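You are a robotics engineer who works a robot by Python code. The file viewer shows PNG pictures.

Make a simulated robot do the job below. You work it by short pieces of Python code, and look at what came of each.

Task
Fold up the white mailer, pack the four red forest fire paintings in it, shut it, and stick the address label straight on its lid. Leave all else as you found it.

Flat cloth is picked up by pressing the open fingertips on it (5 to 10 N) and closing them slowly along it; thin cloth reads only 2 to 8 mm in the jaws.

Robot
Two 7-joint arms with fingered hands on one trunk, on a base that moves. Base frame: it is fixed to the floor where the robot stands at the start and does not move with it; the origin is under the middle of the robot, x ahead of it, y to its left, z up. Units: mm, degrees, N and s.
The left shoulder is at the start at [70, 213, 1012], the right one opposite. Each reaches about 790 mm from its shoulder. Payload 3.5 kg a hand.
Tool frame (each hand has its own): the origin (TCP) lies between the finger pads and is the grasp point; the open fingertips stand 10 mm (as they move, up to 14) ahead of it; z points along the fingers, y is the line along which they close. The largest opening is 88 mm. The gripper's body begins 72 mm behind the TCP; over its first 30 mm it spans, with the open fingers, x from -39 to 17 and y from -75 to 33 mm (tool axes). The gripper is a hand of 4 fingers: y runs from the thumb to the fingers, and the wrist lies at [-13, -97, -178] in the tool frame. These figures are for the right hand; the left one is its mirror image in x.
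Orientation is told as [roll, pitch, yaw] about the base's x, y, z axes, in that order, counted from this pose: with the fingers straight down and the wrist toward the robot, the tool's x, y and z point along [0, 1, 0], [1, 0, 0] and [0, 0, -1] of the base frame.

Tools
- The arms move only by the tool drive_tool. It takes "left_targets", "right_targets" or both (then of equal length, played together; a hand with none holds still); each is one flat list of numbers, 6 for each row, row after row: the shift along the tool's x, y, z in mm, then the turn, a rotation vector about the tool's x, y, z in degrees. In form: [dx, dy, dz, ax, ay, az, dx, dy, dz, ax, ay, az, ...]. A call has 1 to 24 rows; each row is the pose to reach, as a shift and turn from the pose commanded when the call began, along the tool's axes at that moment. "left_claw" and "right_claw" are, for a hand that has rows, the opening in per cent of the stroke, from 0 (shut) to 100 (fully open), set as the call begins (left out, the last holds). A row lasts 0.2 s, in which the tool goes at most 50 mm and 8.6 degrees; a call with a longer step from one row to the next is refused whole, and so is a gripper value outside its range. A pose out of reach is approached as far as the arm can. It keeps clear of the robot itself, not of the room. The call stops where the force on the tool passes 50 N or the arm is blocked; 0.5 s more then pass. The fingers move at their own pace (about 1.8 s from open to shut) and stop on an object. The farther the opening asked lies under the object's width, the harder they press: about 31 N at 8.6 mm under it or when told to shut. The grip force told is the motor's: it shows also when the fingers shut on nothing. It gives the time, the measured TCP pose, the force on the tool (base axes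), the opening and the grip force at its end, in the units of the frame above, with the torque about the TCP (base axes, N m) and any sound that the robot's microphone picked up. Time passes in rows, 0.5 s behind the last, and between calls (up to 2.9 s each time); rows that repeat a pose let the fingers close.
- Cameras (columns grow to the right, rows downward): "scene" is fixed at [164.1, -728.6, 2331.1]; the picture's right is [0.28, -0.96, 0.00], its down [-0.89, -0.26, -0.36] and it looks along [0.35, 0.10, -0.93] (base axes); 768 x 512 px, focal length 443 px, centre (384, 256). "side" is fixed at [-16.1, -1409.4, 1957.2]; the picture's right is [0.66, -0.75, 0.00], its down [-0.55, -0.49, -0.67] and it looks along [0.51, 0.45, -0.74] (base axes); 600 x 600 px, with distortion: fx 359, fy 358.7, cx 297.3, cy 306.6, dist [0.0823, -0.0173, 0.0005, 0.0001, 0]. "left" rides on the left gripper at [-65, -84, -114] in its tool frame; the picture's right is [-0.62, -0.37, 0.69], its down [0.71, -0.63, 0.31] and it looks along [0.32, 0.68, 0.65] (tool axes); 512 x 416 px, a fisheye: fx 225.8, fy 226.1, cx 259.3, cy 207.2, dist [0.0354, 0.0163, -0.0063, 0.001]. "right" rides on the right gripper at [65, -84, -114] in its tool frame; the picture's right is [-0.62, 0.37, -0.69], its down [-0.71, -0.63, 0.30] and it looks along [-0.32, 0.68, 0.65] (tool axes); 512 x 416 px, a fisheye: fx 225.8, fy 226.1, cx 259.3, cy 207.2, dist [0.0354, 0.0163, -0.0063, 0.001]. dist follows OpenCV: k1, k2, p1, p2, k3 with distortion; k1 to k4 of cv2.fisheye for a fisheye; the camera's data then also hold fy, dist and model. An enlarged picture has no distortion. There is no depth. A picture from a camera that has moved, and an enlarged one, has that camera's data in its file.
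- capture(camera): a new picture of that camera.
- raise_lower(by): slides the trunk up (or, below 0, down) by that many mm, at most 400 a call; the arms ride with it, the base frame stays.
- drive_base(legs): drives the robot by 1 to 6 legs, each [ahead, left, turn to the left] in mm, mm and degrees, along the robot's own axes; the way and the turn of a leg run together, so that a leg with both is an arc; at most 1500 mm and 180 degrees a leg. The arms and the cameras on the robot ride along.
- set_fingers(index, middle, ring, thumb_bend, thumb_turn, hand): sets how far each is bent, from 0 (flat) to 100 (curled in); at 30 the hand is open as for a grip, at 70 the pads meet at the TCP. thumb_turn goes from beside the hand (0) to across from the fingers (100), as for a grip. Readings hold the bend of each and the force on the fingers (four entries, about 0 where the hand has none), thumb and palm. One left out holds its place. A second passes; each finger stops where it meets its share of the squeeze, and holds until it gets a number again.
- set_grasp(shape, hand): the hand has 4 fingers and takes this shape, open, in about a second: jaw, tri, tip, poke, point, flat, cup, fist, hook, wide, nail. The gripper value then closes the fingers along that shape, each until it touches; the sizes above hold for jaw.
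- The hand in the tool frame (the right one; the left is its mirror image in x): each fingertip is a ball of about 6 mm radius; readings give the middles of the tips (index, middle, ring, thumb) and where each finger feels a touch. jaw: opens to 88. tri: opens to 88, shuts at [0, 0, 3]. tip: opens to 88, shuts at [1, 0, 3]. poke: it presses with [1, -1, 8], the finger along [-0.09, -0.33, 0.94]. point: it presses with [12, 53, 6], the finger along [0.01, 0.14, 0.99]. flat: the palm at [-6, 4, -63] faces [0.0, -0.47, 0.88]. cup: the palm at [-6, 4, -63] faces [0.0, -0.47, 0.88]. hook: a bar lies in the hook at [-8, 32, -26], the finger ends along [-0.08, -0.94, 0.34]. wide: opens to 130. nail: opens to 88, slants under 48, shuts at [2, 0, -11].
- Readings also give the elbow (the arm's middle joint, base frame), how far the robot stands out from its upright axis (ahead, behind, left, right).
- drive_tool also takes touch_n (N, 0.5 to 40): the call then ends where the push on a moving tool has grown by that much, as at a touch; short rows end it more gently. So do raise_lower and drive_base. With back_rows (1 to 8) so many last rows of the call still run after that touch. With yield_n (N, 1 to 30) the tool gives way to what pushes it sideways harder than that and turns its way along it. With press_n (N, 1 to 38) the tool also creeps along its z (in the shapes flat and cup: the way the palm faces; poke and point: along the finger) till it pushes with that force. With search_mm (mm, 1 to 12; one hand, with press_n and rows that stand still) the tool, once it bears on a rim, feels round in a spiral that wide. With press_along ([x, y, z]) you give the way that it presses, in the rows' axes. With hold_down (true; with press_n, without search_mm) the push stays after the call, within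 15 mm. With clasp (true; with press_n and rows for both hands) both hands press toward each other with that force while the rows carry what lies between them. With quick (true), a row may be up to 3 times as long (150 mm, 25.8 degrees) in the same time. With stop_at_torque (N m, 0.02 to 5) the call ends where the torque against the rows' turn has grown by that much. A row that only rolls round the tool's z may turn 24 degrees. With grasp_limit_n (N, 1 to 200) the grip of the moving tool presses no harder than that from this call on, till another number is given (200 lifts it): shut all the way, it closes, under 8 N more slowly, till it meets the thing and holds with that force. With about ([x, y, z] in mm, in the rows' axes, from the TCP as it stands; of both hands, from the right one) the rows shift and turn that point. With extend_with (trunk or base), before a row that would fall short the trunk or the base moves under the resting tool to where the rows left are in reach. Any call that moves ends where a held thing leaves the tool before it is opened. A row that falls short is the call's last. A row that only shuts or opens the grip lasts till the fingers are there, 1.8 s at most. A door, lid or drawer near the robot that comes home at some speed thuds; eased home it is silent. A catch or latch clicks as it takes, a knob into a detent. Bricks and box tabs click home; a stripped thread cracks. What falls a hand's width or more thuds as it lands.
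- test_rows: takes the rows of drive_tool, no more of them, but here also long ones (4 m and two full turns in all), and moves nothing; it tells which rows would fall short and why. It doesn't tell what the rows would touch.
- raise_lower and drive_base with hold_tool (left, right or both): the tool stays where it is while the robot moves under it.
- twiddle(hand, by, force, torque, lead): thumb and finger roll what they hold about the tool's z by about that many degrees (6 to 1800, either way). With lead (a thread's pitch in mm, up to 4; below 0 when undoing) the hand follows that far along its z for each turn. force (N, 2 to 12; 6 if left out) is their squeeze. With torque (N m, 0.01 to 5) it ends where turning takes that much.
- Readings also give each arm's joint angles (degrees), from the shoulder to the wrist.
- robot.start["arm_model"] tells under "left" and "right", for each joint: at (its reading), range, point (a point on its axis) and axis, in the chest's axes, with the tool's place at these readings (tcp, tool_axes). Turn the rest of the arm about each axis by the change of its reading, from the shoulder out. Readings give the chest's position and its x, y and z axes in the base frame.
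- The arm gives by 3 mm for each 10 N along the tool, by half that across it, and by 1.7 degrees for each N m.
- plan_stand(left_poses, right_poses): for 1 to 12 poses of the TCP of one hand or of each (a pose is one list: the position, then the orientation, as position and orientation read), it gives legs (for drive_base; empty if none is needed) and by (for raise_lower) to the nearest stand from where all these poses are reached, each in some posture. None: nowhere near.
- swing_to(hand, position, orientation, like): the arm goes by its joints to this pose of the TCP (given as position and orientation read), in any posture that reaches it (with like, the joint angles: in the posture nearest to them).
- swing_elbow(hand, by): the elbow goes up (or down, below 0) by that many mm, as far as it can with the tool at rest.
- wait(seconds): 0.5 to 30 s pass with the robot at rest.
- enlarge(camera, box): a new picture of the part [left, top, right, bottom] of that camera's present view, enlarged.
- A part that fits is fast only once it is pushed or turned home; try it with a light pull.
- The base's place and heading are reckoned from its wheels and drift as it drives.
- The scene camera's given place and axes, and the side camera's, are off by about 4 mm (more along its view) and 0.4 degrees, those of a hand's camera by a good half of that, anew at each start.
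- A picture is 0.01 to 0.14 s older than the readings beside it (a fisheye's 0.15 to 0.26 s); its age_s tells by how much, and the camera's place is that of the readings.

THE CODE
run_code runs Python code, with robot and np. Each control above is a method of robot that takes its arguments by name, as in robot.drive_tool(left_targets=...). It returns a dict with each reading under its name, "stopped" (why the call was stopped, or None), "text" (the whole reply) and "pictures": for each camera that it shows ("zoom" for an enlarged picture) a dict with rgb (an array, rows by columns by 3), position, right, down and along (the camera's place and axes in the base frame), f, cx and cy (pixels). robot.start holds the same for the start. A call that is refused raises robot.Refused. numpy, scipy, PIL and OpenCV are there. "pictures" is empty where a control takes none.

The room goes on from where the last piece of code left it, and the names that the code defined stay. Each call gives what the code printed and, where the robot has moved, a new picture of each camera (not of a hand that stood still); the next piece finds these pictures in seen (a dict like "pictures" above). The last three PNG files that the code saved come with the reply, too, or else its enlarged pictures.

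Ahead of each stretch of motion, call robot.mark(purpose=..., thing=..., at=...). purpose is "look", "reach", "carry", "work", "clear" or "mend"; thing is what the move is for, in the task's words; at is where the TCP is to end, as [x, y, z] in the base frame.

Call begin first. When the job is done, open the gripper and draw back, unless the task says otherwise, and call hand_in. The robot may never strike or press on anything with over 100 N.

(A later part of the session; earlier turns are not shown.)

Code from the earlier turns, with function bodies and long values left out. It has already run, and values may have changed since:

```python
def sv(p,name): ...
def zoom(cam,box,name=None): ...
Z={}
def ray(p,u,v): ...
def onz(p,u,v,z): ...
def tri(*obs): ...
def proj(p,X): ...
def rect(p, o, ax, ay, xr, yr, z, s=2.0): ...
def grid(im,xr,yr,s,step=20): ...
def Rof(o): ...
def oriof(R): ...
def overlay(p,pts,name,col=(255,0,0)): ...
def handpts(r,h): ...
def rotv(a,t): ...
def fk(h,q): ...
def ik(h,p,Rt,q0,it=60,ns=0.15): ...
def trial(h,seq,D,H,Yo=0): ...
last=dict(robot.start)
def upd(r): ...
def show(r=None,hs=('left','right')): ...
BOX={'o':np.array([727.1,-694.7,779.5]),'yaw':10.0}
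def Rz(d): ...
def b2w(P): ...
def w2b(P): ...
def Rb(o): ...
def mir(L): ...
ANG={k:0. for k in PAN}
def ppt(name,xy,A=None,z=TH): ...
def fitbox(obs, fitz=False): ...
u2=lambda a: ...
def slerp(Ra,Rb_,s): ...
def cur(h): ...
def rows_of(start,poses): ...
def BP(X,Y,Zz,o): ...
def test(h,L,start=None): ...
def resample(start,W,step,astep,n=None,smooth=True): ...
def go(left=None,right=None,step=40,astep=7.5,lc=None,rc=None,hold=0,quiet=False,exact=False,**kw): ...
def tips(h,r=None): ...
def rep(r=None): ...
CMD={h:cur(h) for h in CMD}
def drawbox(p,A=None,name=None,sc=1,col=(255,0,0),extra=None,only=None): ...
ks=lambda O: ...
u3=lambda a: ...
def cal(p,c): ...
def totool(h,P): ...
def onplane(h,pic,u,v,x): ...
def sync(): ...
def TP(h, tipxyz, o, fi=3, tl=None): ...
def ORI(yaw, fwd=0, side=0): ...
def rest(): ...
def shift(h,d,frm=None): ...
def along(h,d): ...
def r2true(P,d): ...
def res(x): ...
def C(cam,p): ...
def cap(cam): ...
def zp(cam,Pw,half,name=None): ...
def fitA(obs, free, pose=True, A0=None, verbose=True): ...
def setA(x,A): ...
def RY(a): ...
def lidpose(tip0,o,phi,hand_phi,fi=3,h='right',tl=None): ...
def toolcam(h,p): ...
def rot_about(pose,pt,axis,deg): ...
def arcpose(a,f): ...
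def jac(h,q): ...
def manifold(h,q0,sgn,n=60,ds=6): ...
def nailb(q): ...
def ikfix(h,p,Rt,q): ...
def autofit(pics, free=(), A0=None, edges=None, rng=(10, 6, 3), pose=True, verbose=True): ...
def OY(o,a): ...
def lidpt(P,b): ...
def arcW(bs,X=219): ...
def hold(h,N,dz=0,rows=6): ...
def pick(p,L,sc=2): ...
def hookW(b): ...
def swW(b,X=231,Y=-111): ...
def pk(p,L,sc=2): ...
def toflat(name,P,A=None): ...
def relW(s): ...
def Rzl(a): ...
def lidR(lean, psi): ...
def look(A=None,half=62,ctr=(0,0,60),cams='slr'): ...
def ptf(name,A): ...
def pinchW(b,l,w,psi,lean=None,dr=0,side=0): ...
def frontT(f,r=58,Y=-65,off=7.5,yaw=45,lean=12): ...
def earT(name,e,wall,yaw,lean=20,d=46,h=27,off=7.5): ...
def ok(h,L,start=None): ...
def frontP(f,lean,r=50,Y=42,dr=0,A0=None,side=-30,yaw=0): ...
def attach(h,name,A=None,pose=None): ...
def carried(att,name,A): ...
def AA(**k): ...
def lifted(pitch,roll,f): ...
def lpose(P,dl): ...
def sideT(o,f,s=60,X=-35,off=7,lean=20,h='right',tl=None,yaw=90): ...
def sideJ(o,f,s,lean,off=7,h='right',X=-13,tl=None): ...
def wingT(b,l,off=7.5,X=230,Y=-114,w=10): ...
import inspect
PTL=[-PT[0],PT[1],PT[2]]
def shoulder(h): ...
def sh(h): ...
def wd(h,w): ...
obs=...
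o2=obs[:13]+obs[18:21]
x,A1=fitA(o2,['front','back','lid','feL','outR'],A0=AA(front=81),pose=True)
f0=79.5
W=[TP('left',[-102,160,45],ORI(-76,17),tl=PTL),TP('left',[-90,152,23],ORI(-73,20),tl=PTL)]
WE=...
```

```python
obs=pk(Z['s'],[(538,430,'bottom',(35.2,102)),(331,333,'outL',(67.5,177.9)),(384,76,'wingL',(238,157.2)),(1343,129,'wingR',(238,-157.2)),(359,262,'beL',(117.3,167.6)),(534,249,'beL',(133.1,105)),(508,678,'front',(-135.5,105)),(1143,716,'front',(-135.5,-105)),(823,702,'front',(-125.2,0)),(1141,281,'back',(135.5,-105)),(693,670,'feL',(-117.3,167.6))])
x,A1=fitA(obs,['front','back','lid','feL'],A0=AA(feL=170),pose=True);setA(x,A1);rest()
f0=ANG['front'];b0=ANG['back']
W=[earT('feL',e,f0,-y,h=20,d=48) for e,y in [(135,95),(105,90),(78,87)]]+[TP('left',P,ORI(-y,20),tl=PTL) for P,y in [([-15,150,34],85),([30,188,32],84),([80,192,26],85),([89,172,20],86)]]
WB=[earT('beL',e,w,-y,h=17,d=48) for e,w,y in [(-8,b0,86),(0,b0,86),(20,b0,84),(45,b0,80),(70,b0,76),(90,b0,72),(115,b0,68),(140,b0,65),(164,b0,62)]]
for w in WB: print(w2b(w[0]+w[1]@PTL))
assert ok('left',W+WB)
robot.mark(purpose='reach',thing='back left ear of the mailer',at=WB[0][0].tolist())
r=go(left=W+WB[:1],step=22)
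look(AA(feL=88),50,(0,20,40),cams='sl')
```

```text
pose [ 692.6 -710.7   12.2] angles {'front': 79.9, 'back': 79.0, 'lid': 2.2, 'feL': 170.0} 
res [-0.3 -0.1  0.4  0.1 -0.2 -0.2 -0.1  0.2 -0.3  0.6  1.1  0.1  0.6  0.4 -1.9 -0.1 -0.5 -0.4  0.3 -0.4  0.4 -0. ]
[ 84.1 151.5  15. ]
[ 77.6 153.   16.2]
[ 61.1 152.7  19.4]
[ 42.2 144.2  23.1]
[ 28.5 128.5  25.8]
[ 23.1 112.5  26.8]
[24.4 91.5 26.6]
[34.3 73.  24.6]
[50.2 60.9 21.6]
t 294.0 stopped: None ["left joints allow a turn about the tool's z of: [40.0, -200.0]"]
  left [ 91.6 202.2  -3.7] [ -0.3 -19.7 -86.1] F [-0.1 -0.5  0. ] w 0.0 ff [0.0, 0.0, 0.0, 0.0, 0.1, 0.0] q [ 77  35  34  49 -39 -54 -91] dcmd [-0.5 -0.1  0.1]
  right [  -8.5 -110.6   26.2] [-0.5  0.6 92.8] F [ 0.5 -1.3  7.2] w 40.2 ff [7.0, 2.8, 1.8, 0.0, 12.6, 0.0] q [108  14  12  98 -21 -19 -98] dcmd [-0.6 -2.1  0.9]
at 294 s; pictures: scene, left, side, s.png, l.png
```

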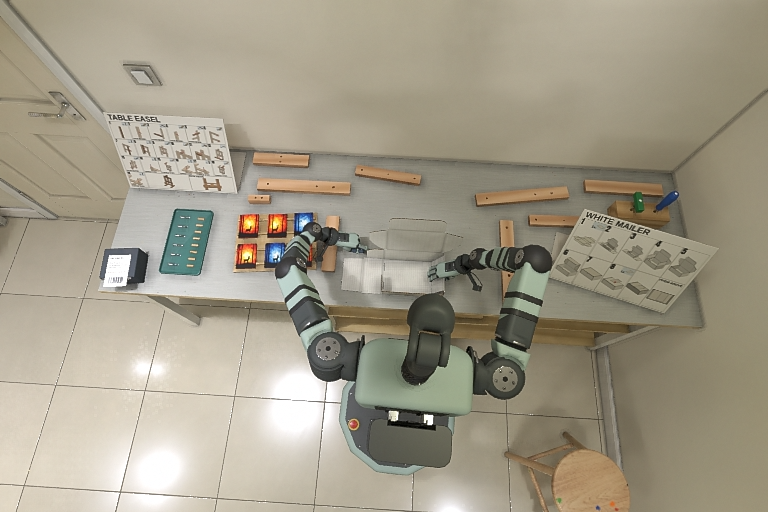

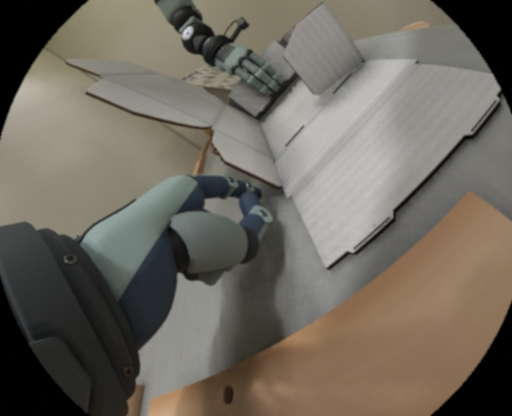

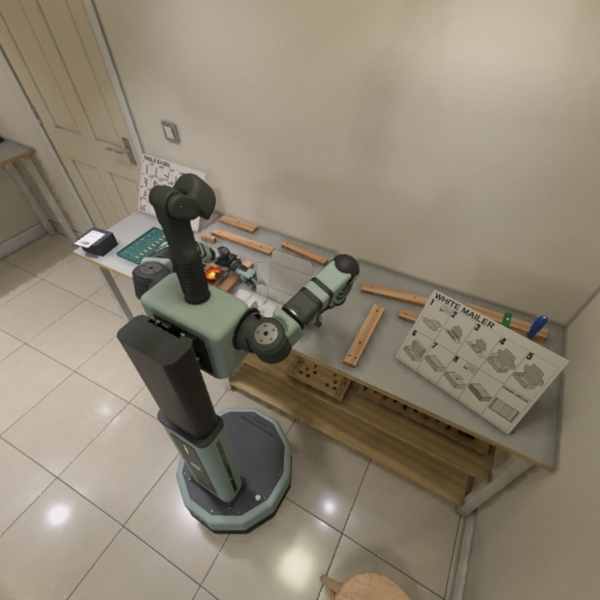

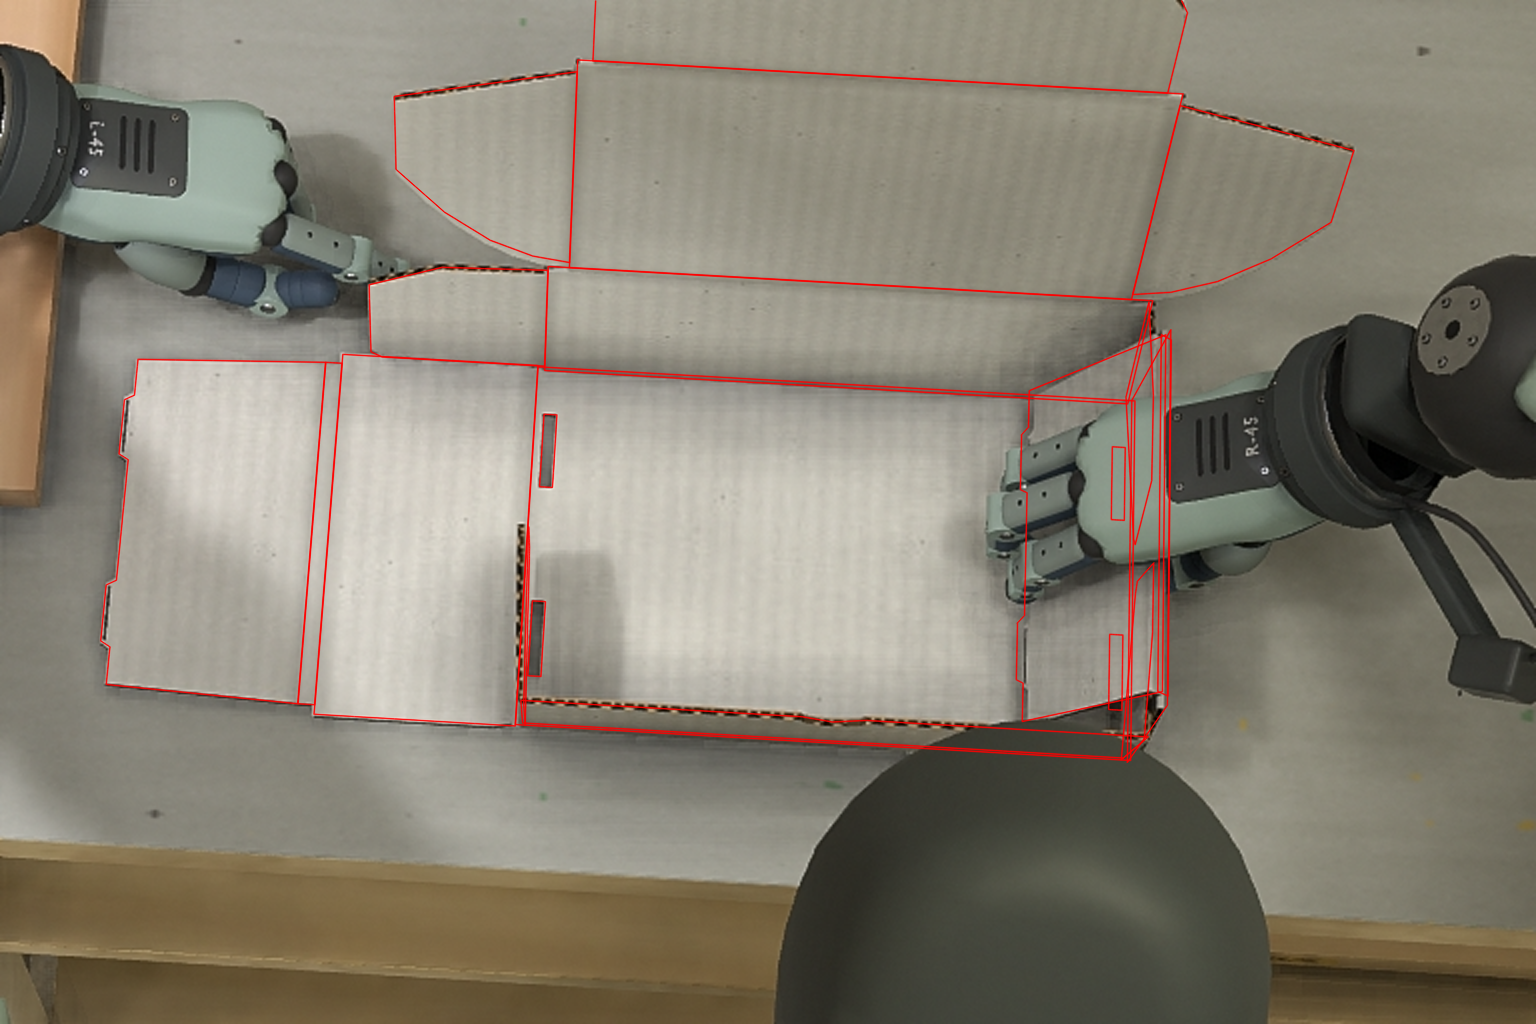

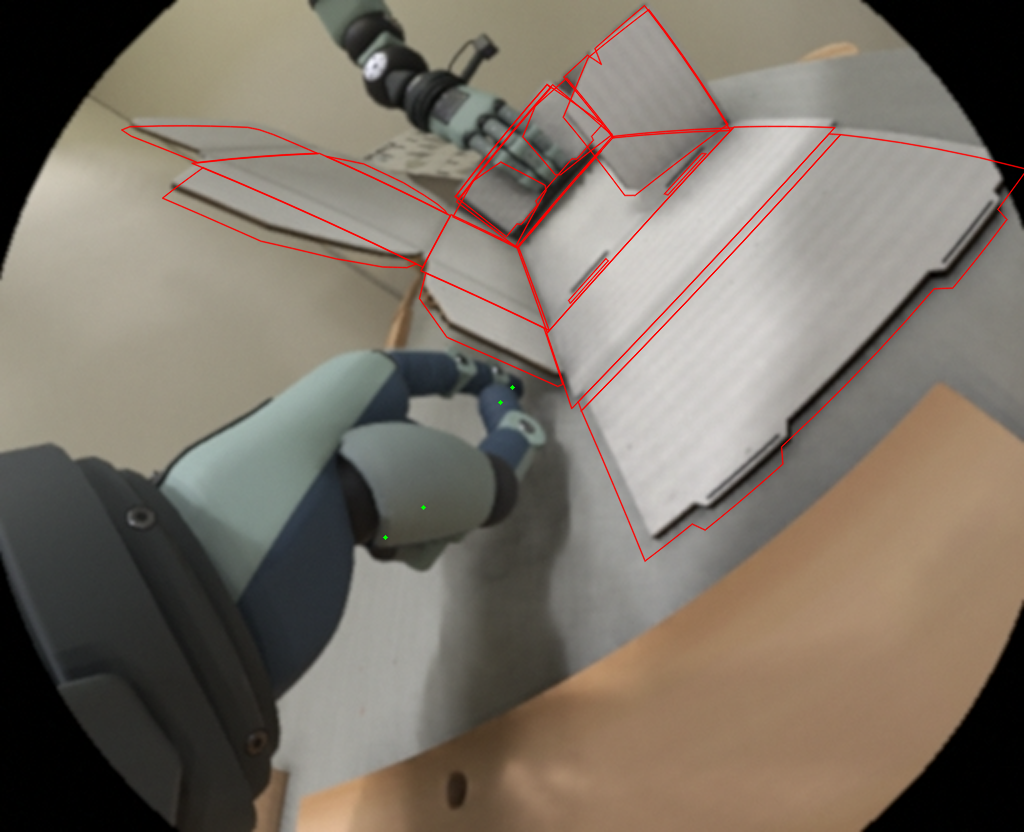

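```python
WB=[earT('beL',e,w,-y,h=17,d=d) for e,w,y,d in [(3,b0,86,46),(20,b0,84,45),(45,b0,80,45),(70,b0,76,45),(90,b0,72,45),(115,b0,68,46),(140,b0,65,47),(160,b0,62,48)]]
assert ok('left',WB)
robot.mark(purpose='work',thing='back left ear of the mailer',at=WB[-1][0].tolist())
r=go(left=WB,step=13)
print(tips('left')[0])
ANG['feL']=88
look(AA(beL=163),50,(0,20,40),cams='sl')
```

```text
t 296.9 stopped: None ["left joints allow a turn about the tool's z of: [150.0, -80.0]"]
  left [ 32.7 111.5   3.2] [ -0.3 -19.6 -62. ] F [-1.1 -0.9  0. ] w 0.0 ff [1.1, 0.1, 0.1, 0.0, 0.0, 0.0] q [ 93  37  22  98 -33   0 -96] dcmd [-1.2 -0.6 -0.1]
  right [ -10.1 -111.    26.2] [-0.5  0.5 92.9] F [1.3 0.1 7.7] w 39.5 ff [7.4, 2.3, 2.7, 0.1, 12.3, 0.0] q [109  14  12  98 -21 -19 -98] dcmd [-2.2 -2.5  0.9]
[45.9 60.4 23.5]
at 297 s; pictures: scene, left, side, s.png, l.png
```

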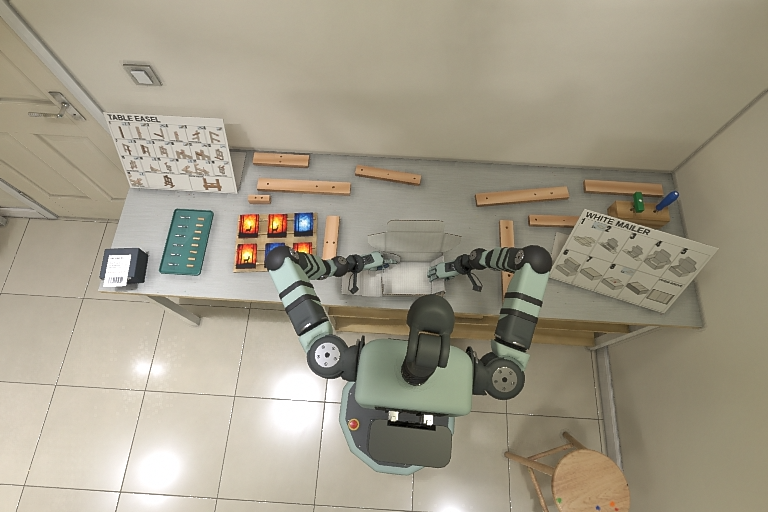

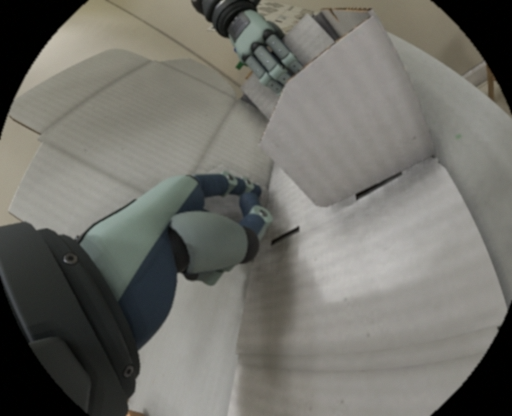

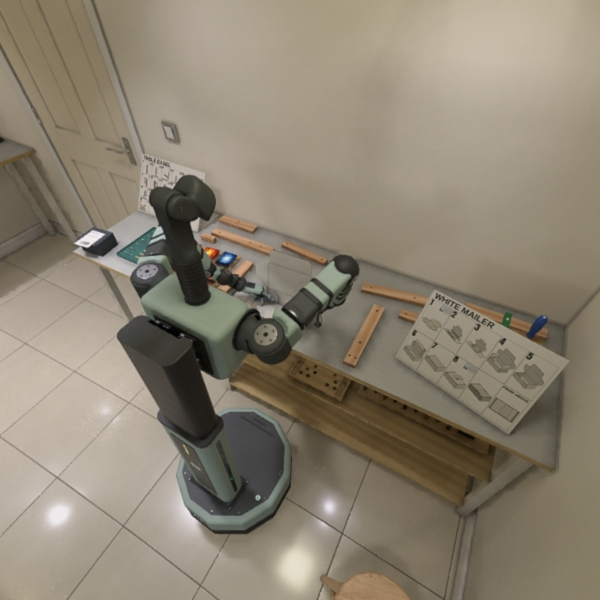

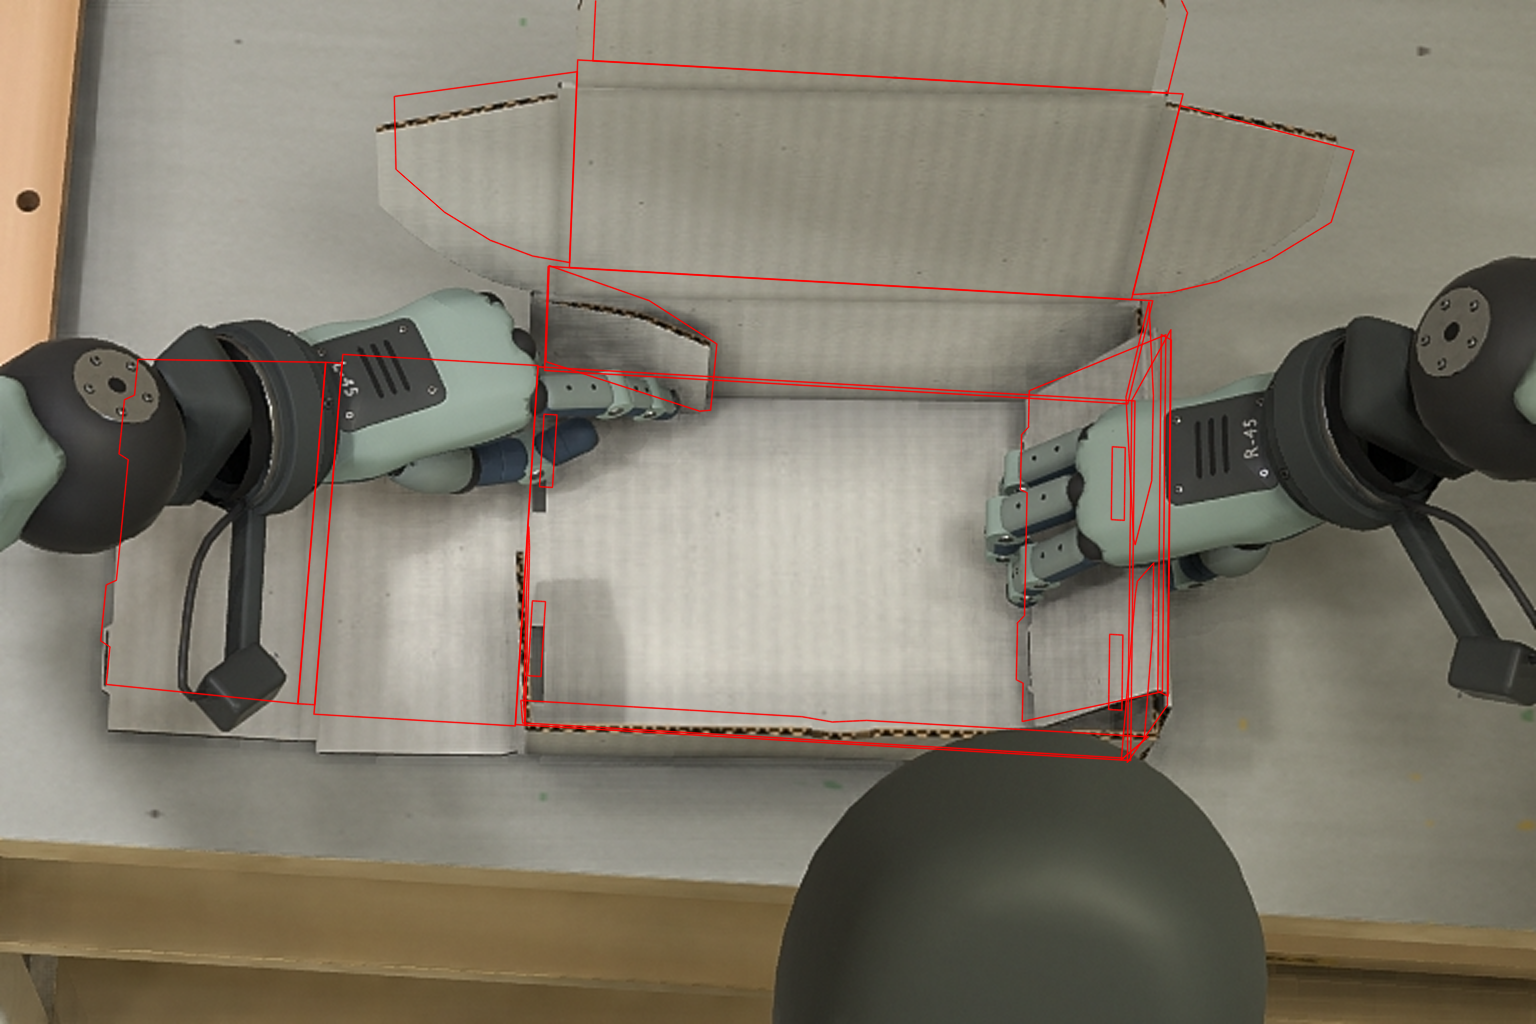

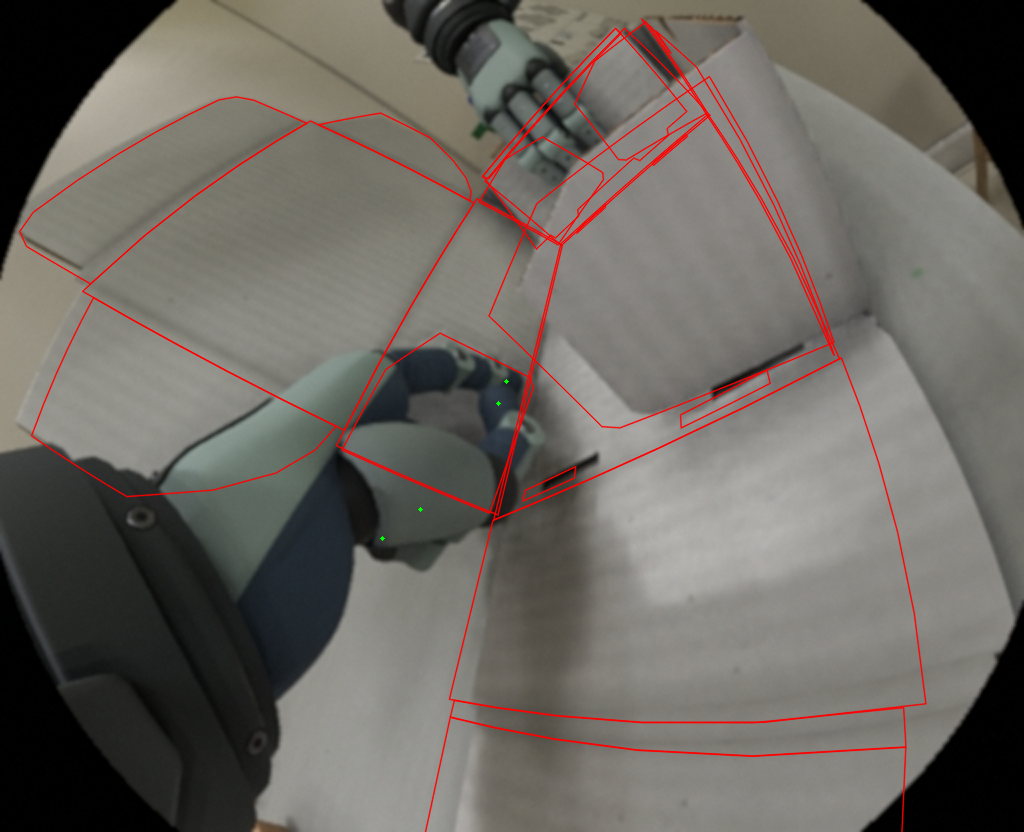

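```python
obs=pk(Z['s'],[(537,664,'bottom',(-35.2,102)),(318,752,'outL',(-67.5,177.9)),(109,730,'inL',(-61.1,251.4)),(377,130,'wingL',(238,157.2)),(1337,139,'wingR',(238,-157.2)),(532,293,'back',(135.5,105)),(527,728,'front',(-135.5,105)),(1156,735,'front',(-135.5,-105)),(840,736,'front',(-125.2,0)),(1139,302,'back',(135.5,-105)),(710,345,'beL',(117.3,167.6))])
x,A1=fitA(obs,['front','back','lid','beL'],A0=AA(beL=170),pose=True);setA(x,A1);rest()
b0=ANG['back']
OS=ORI(0,0,-66)
W=[earT('beL',e,b0,-y,h=h,d=48) for e,y,h in [(140,64,18),(110,64,19),(80,66,22)]]+[TP('left',[22,148,40],ORI(-62,20,-6),tl=PTL),BP(5,190,42,ORI(-38,14,-32)),BP(-2,165,46,ORI(-8,3,-60)),BP(-3,150,46,OS)]
for w in W: print(w2b(w[0]+w[1]@PTL),w2b(w[0]+w[1]@[13,-97,-178]),wd('left',w))
print(ok('left',W+[BP(0,80,38,OS)]))
```

```text
pose [ 687.7 -711.    15. ] angles {'front': 80.0, 'back': 79.7, 'lid': 0.8, 'beL': 170.1} 
res [ 0.1  0.2  0.1 -0.4 -0.2  0.2 -0.5 -0.5 -0.3  0.5  0.4  0.3  0.3  0.   0.1  0.2  0.  -0.3 -0.  -0.3 -0.1 -0. ]
[34.2 73.  25.2] [-32.3 265.4 140.6] 408
[23.5 95.6 28.2] [-43.1 288.  143.5] 400
[ 25.7 120.7  30.9] [-34.1 315.3 146.2] 410
[ 22. 148.  40.] [-34.4 345.6 152. ] 413
[ 38.8 151.5  61.3] [-31.8 352.4 158.3] 413
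[ 49.6 152.4  59. ] [-79.6 338.1 118.6] 401
[ 50.5 145.8  56.7] [-100.   317.9  106.5] 391
True
at 297 s; pictures: scene, side
```

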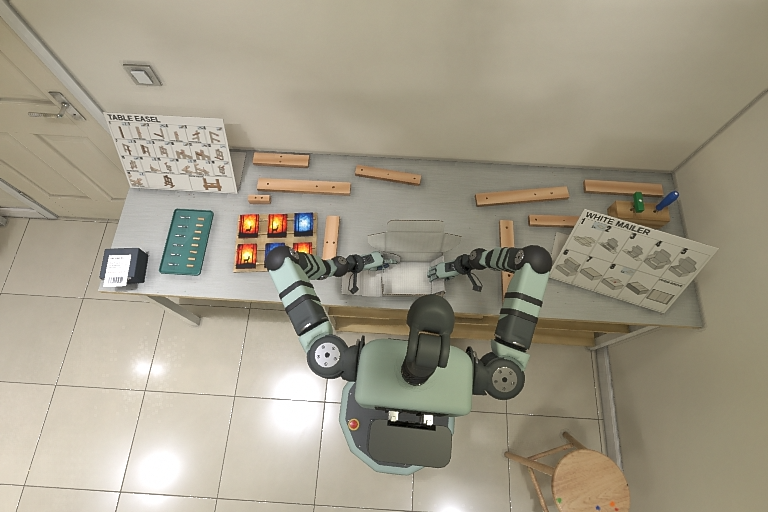

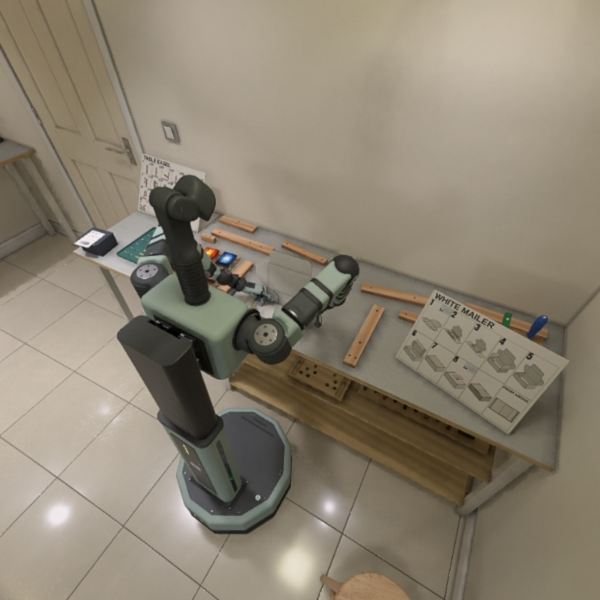

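```python
robot.mark(purpose='reach',thing='front and back walls of the mailer',at=W[-1][0].tolist())
r=go(left=W,step=24)
r=upd(robot.set_fingers(index=0,middle=0,ring=0,thumb_bend=0,thumb_turn=100,hand='left'))
print(last['left_fingertips'],last['left_bend']);rest();print(tips('left'))
ANG['beL']=88
look(None,50,(0,20,40),cams='sl')
```

```text
t 300.4 stopped: None ["left joints allow a turn about the tool's z of: [80.0, -270.0]"]
  left [ -3.9 150.9  44.2] [-66.5   0.2   0.4] F [-0.4 -0.4 -0.3] w 0.0 ff [0.0, 0.0, 0.0, 0.0, 0.0, 0.1] q [ 75  59  33 106 -48  -1 -39] dcmd [-0.9  0.9 -1.8]
  right [ -10.3 -111.2   26.2] [-0.4  0.6 90.2] F [ 1.1 -0.5  8.2] w 39.6 ff [7.0, 2.3, 2.6, 0.0, 12.0, 0.0] q [109  14  12  98 -21 -19 -98] dcmd [-1.4 -1.9  0.9]
[[-9.6, 75.6, -13.1], [8.0, 7.9, -16.0], [22.2, 2.8, -21.7], [-2.0, -64.2, -5.1]] [6.0, 76.0, 78.0, 5.0, 96.0]
[[ 74.1 161.4  59.4]
 [  6.4 170.7  44.4]
 [  1.2 181.7  33.8]
 [-65.6 156.3  49.1]]
at 302 s; pictures: scene, left, side, s.png, l.png
```

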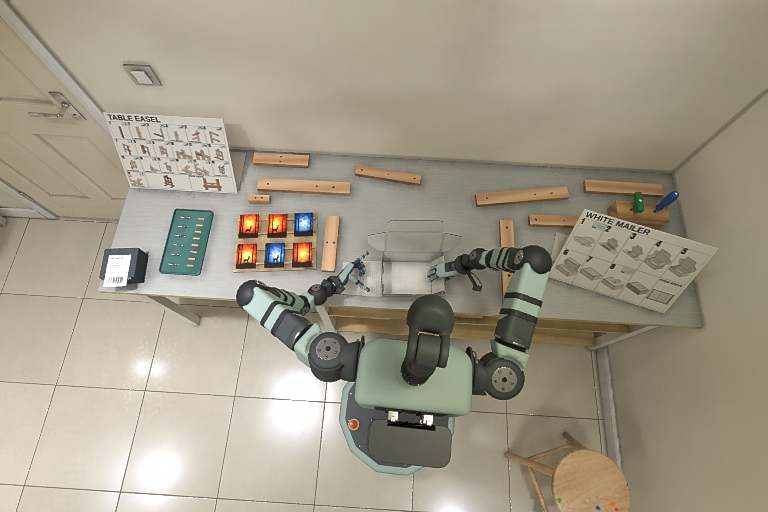

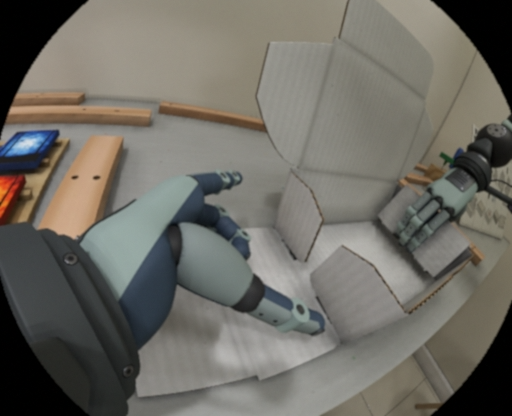

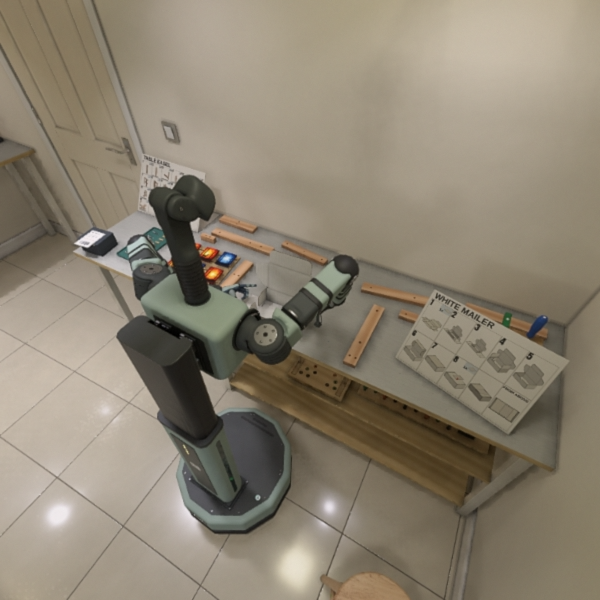

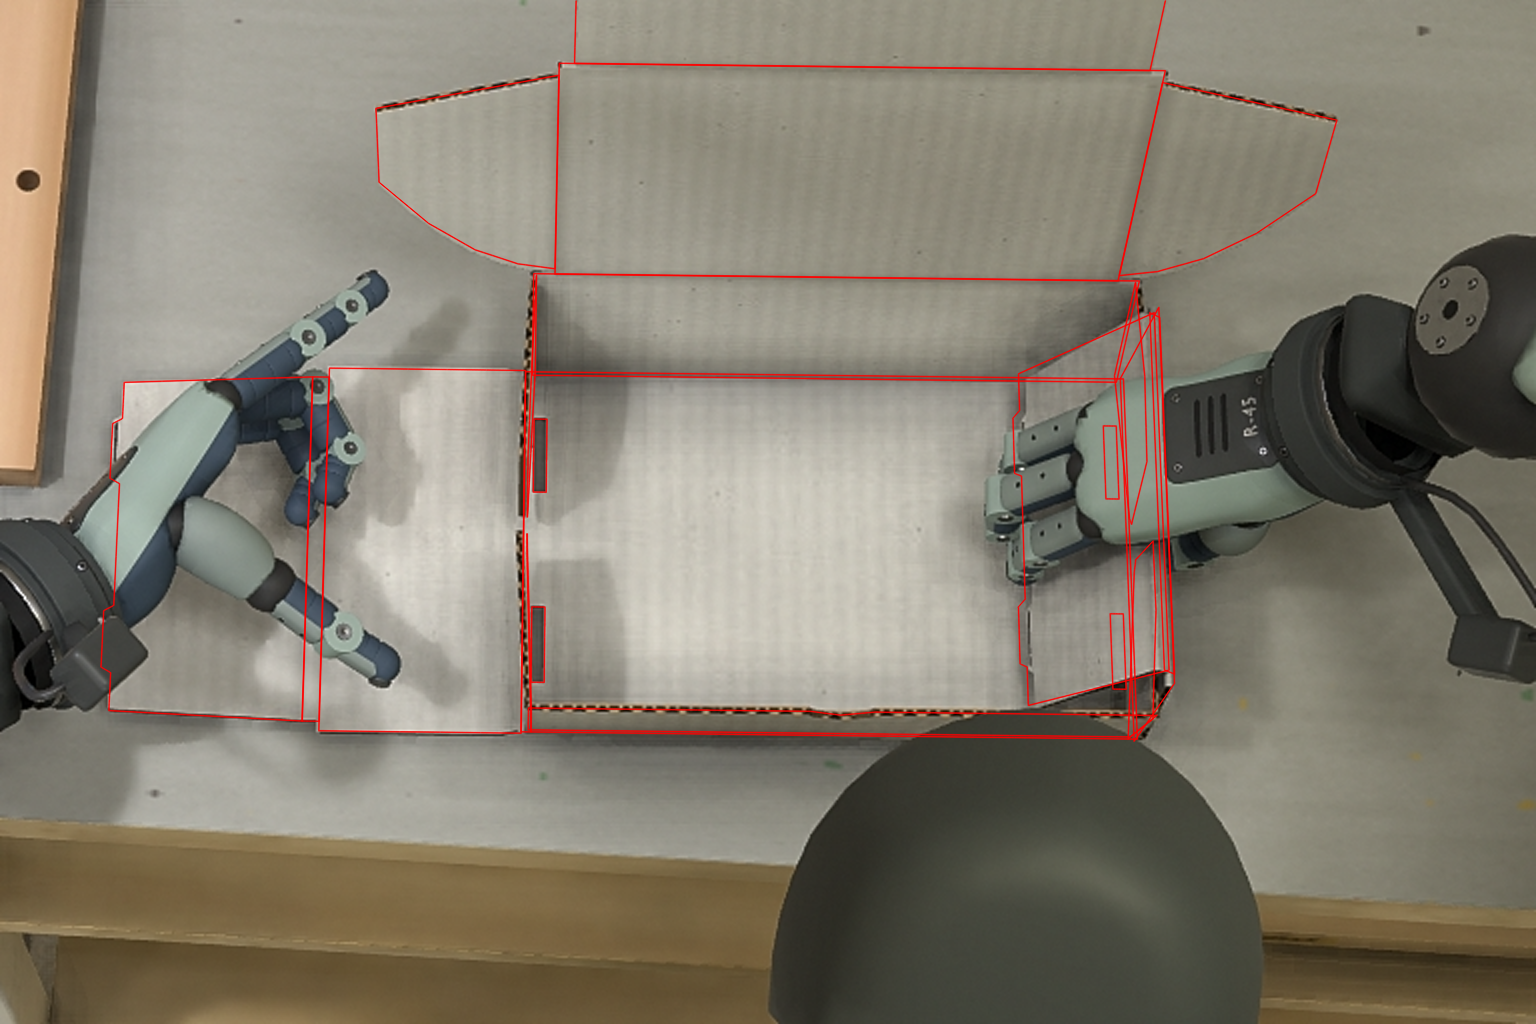

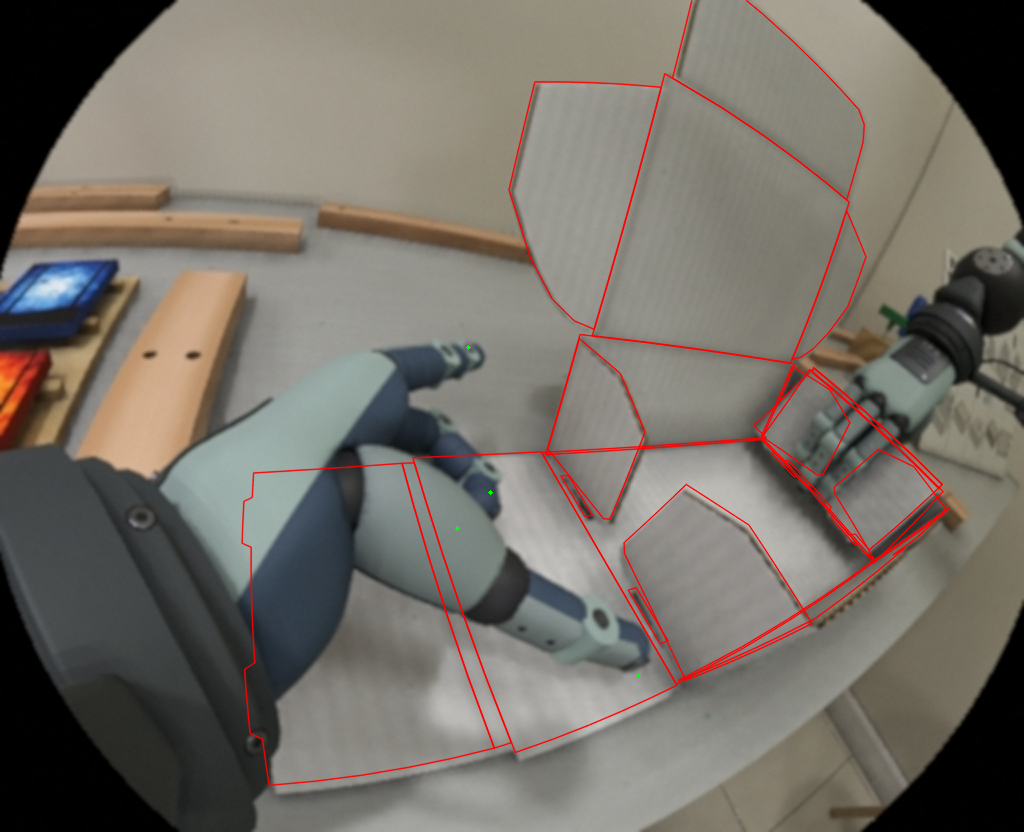

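```python
Z['s']=zp('scene',b2w([0,120,40]),32,'s.png');sv(Z['s'],'s.png')
Z['l']=cap('left');sv(Z['l'],'l.png')
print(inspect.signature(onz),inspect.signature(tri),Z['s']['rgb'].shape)
```

```text
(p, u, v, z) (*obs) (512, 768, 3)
at 302 s; pictures: s.png, l.png
```

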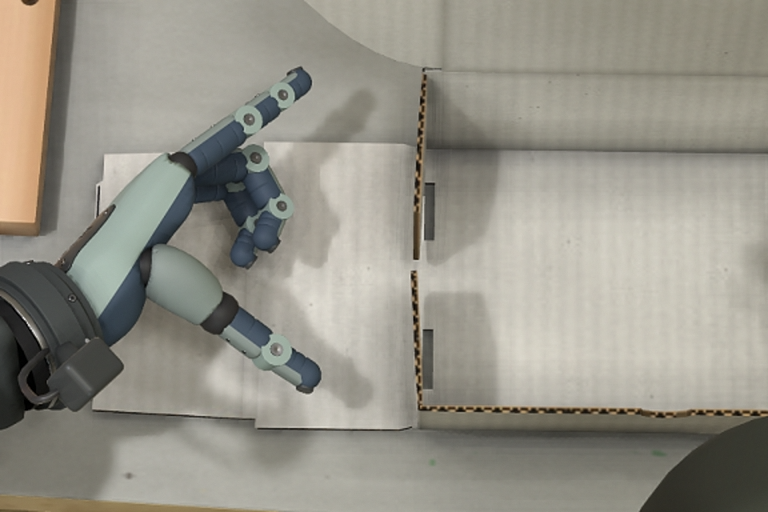

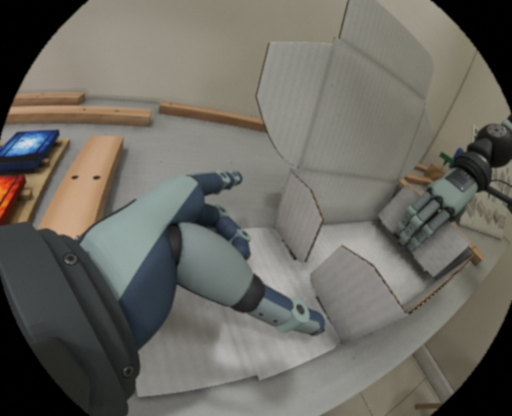

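```python
W=[BP(-6,146,44,OS),BP(-8,138,41,OS),BP(-9,130,39,OS),BP(-10,122,37,OS),BP(-10,116,36,OS)]
assert ok('left',W)
r=go(left=W,exact=True)
print(last['left_fingertips'],last['left_bend']);rest();print(tips('left'))
Z['s']=zp('scene',b2w([0,120,40]),32,'s.png')
```

```text
t 303.1 stopped: None ["left joints allow a turn about the tool's z of: [90.0, -270.0]"]
  left [-11.9 114.7  37.1] [-65.7   0.1  -0.3] F [ 0.  -0.7  0.8] w 133.7 ff [0.0, 0.0, 0.0, 0.0, 0.0, 0.0] q [ 72  54  34 107 -49   5 -42] dcmd [-1.9 -1.3  1.1]
  right [ -10.5 -111.2   26.1] [-0.4  0.6 90.3] F [1.4 0.3 7. ] w 39.6 ff [6.8, 2.8, 2.5, 0.0, 12.3, 0.0] q [109  14  12  98 -21 -19 -98] dcmd [-1.9 -2.   0.9]
[[-9.9, 81.7, -22.0], [8.6, 66.2, -3.9], [24.5, 58.7, -9.8], [-1.6, -66.0, -5.7]] [0.0, 20.0, 24.0, 0.0, 99.0]
[[ 70.2 131.   53.6]
 [ 54.7 122.2  29.3]
 [ 47.2 134.2  17.3]
 [-77.5 120.2  39.5]]
at 303 s; pictures: scene, left, side, s.png
```

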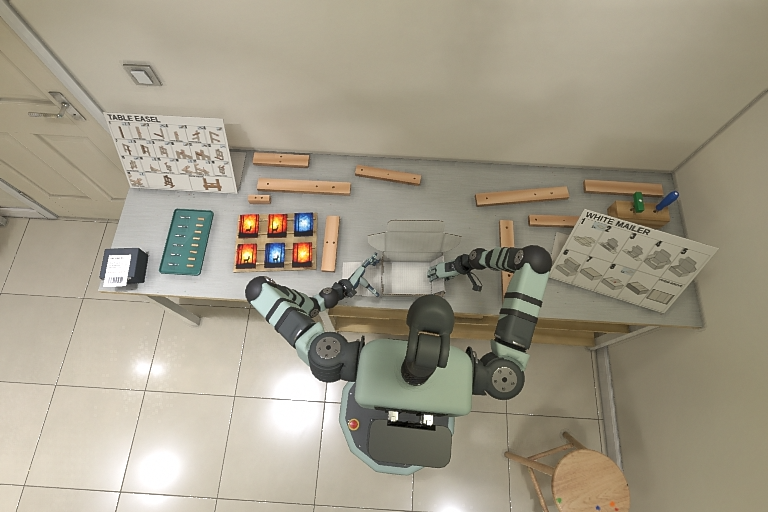

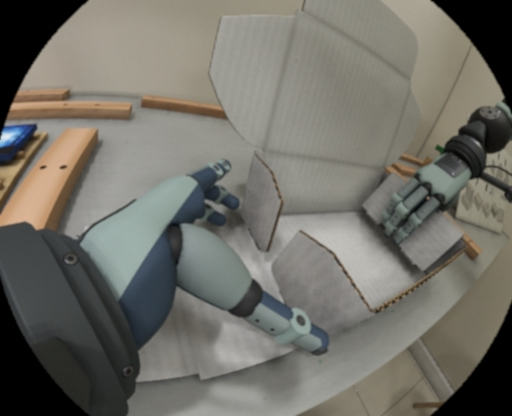

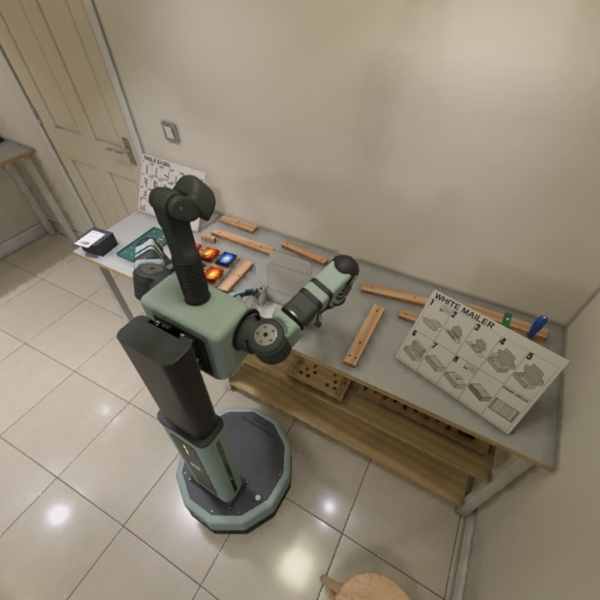

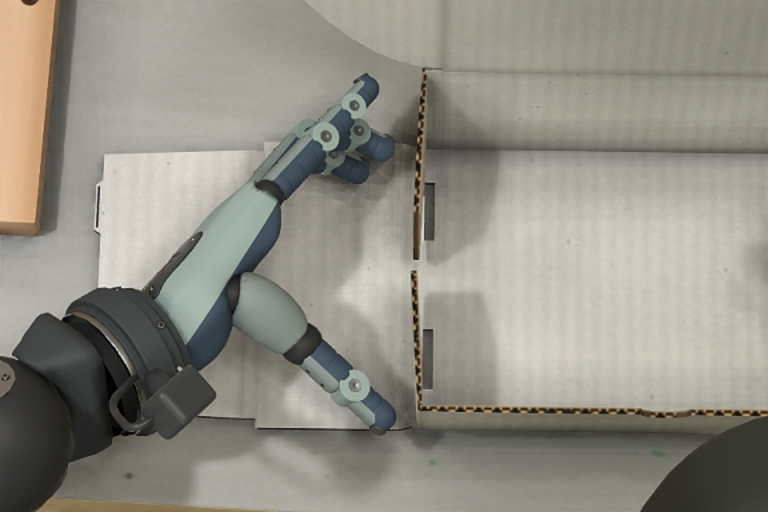

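```python
rest()
p0=w2b(CMD['right'][0]);print(p0,tips('right'))
WR=[BP(-10,y,z,ORI(90)) for y,z in [(-105,27),(-100,31),(-95.5,38),(-91,44),(-87,50),(-84.5,54),(-84.5,54)]]
OS=ORI(-5,0,-76)
MT=np.array([8.6,88,-18.]);TT=np.array([-1.6,-66,-5.7])
def spanP(Xm,Ym,Zm,o): return TP('left',[Xm,Ym,Zm],o,tl=(MT+TT)/2)
WL=resample(CMD['left'],[spanP(0,124,38,OS)],40,7.5,7)
w=WL[-1];print(w2b(w[0]+w[1]@MT),w2b(w[0]+w[1]@TT),w2b(w[0]+w[1]@[13,-97,-178]),w2b(w[0]))
assert ok('right',WR) and ok('left',WL+[spanP(0,108,38,OS)])
robot.mark(purpose='mend',thing='right side wall of the mailer (ease the roll off the ears)',at=WR[-1][0].tolist())
r=go(left=WL,right=WR,exact=True,rc=58,grasp_limit_n=200)
rest();print(tips('right'),tips('left'),last['left_fingertips'])
look(AA(topR=46,inR=80,outR=88),40,(0,10,40))
```

```text
[ -10.5 -108.3   25.1] [[ -15.1  -67.7   21.6]
 [  -0.6  -66.8   21.4]
 [  12.1  -68.5   25.1]
 [ -10.1 -112.5   24.8]]
[ 77.3 124.5  34.5] [-77.3 123.5  41.5] [-93.3 296.3  69. ] [-12.  112.7  38.5]
t 305.7 stopped: None ["left joints allow a turn about the tool's z of: [50.0, -290.0]", "right joints allow a turn about the tool's z of: [310.0, -100.0]"]
  left [-13.9 112.   38.9] [-76.4  -0.1  -5.2] F [-0.   1.1 -0.5] w 130.8 ff [0.0, 0.0, 0.0, 0.1, 0.5, 0.0] q [ 65  51  38  97 -56  -8 -33] dcmd [-1.8 -0.6  0.4]
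  right [-10.  -89.1  51.5] [ 0.2  0.5 89.8] F [ 0.2 -1.2 -0.1] w 54.8 ff [0.6, 0.3, 0.0, 0.1, 1.9, 0.0] q [113  12  14 101 -19 -18 -94] dcmd [-0.  -4.6 -2.5]
[[ -15.2  -44.    48.2]
 [  -0.4  -44.6   47.6]
 [  12.1  -47.3   50.9]
 [ -10.5 -103.6   50.1]] [[ 72.1 125.   54.6]
 [ 78.7 121.7  34.8]
 [ 73.3 131.6  18.5]
 [-72.2 122.3  38.2]] [[-9.9, 81.7, -22.0], [8.7, 88.4, -14.6], [26.7, 82.1, -19.8], [1.8, -62.0, -3.6]]
at 306 s; pictures: scene, right, left, side, s.png, l.png, r.png
```

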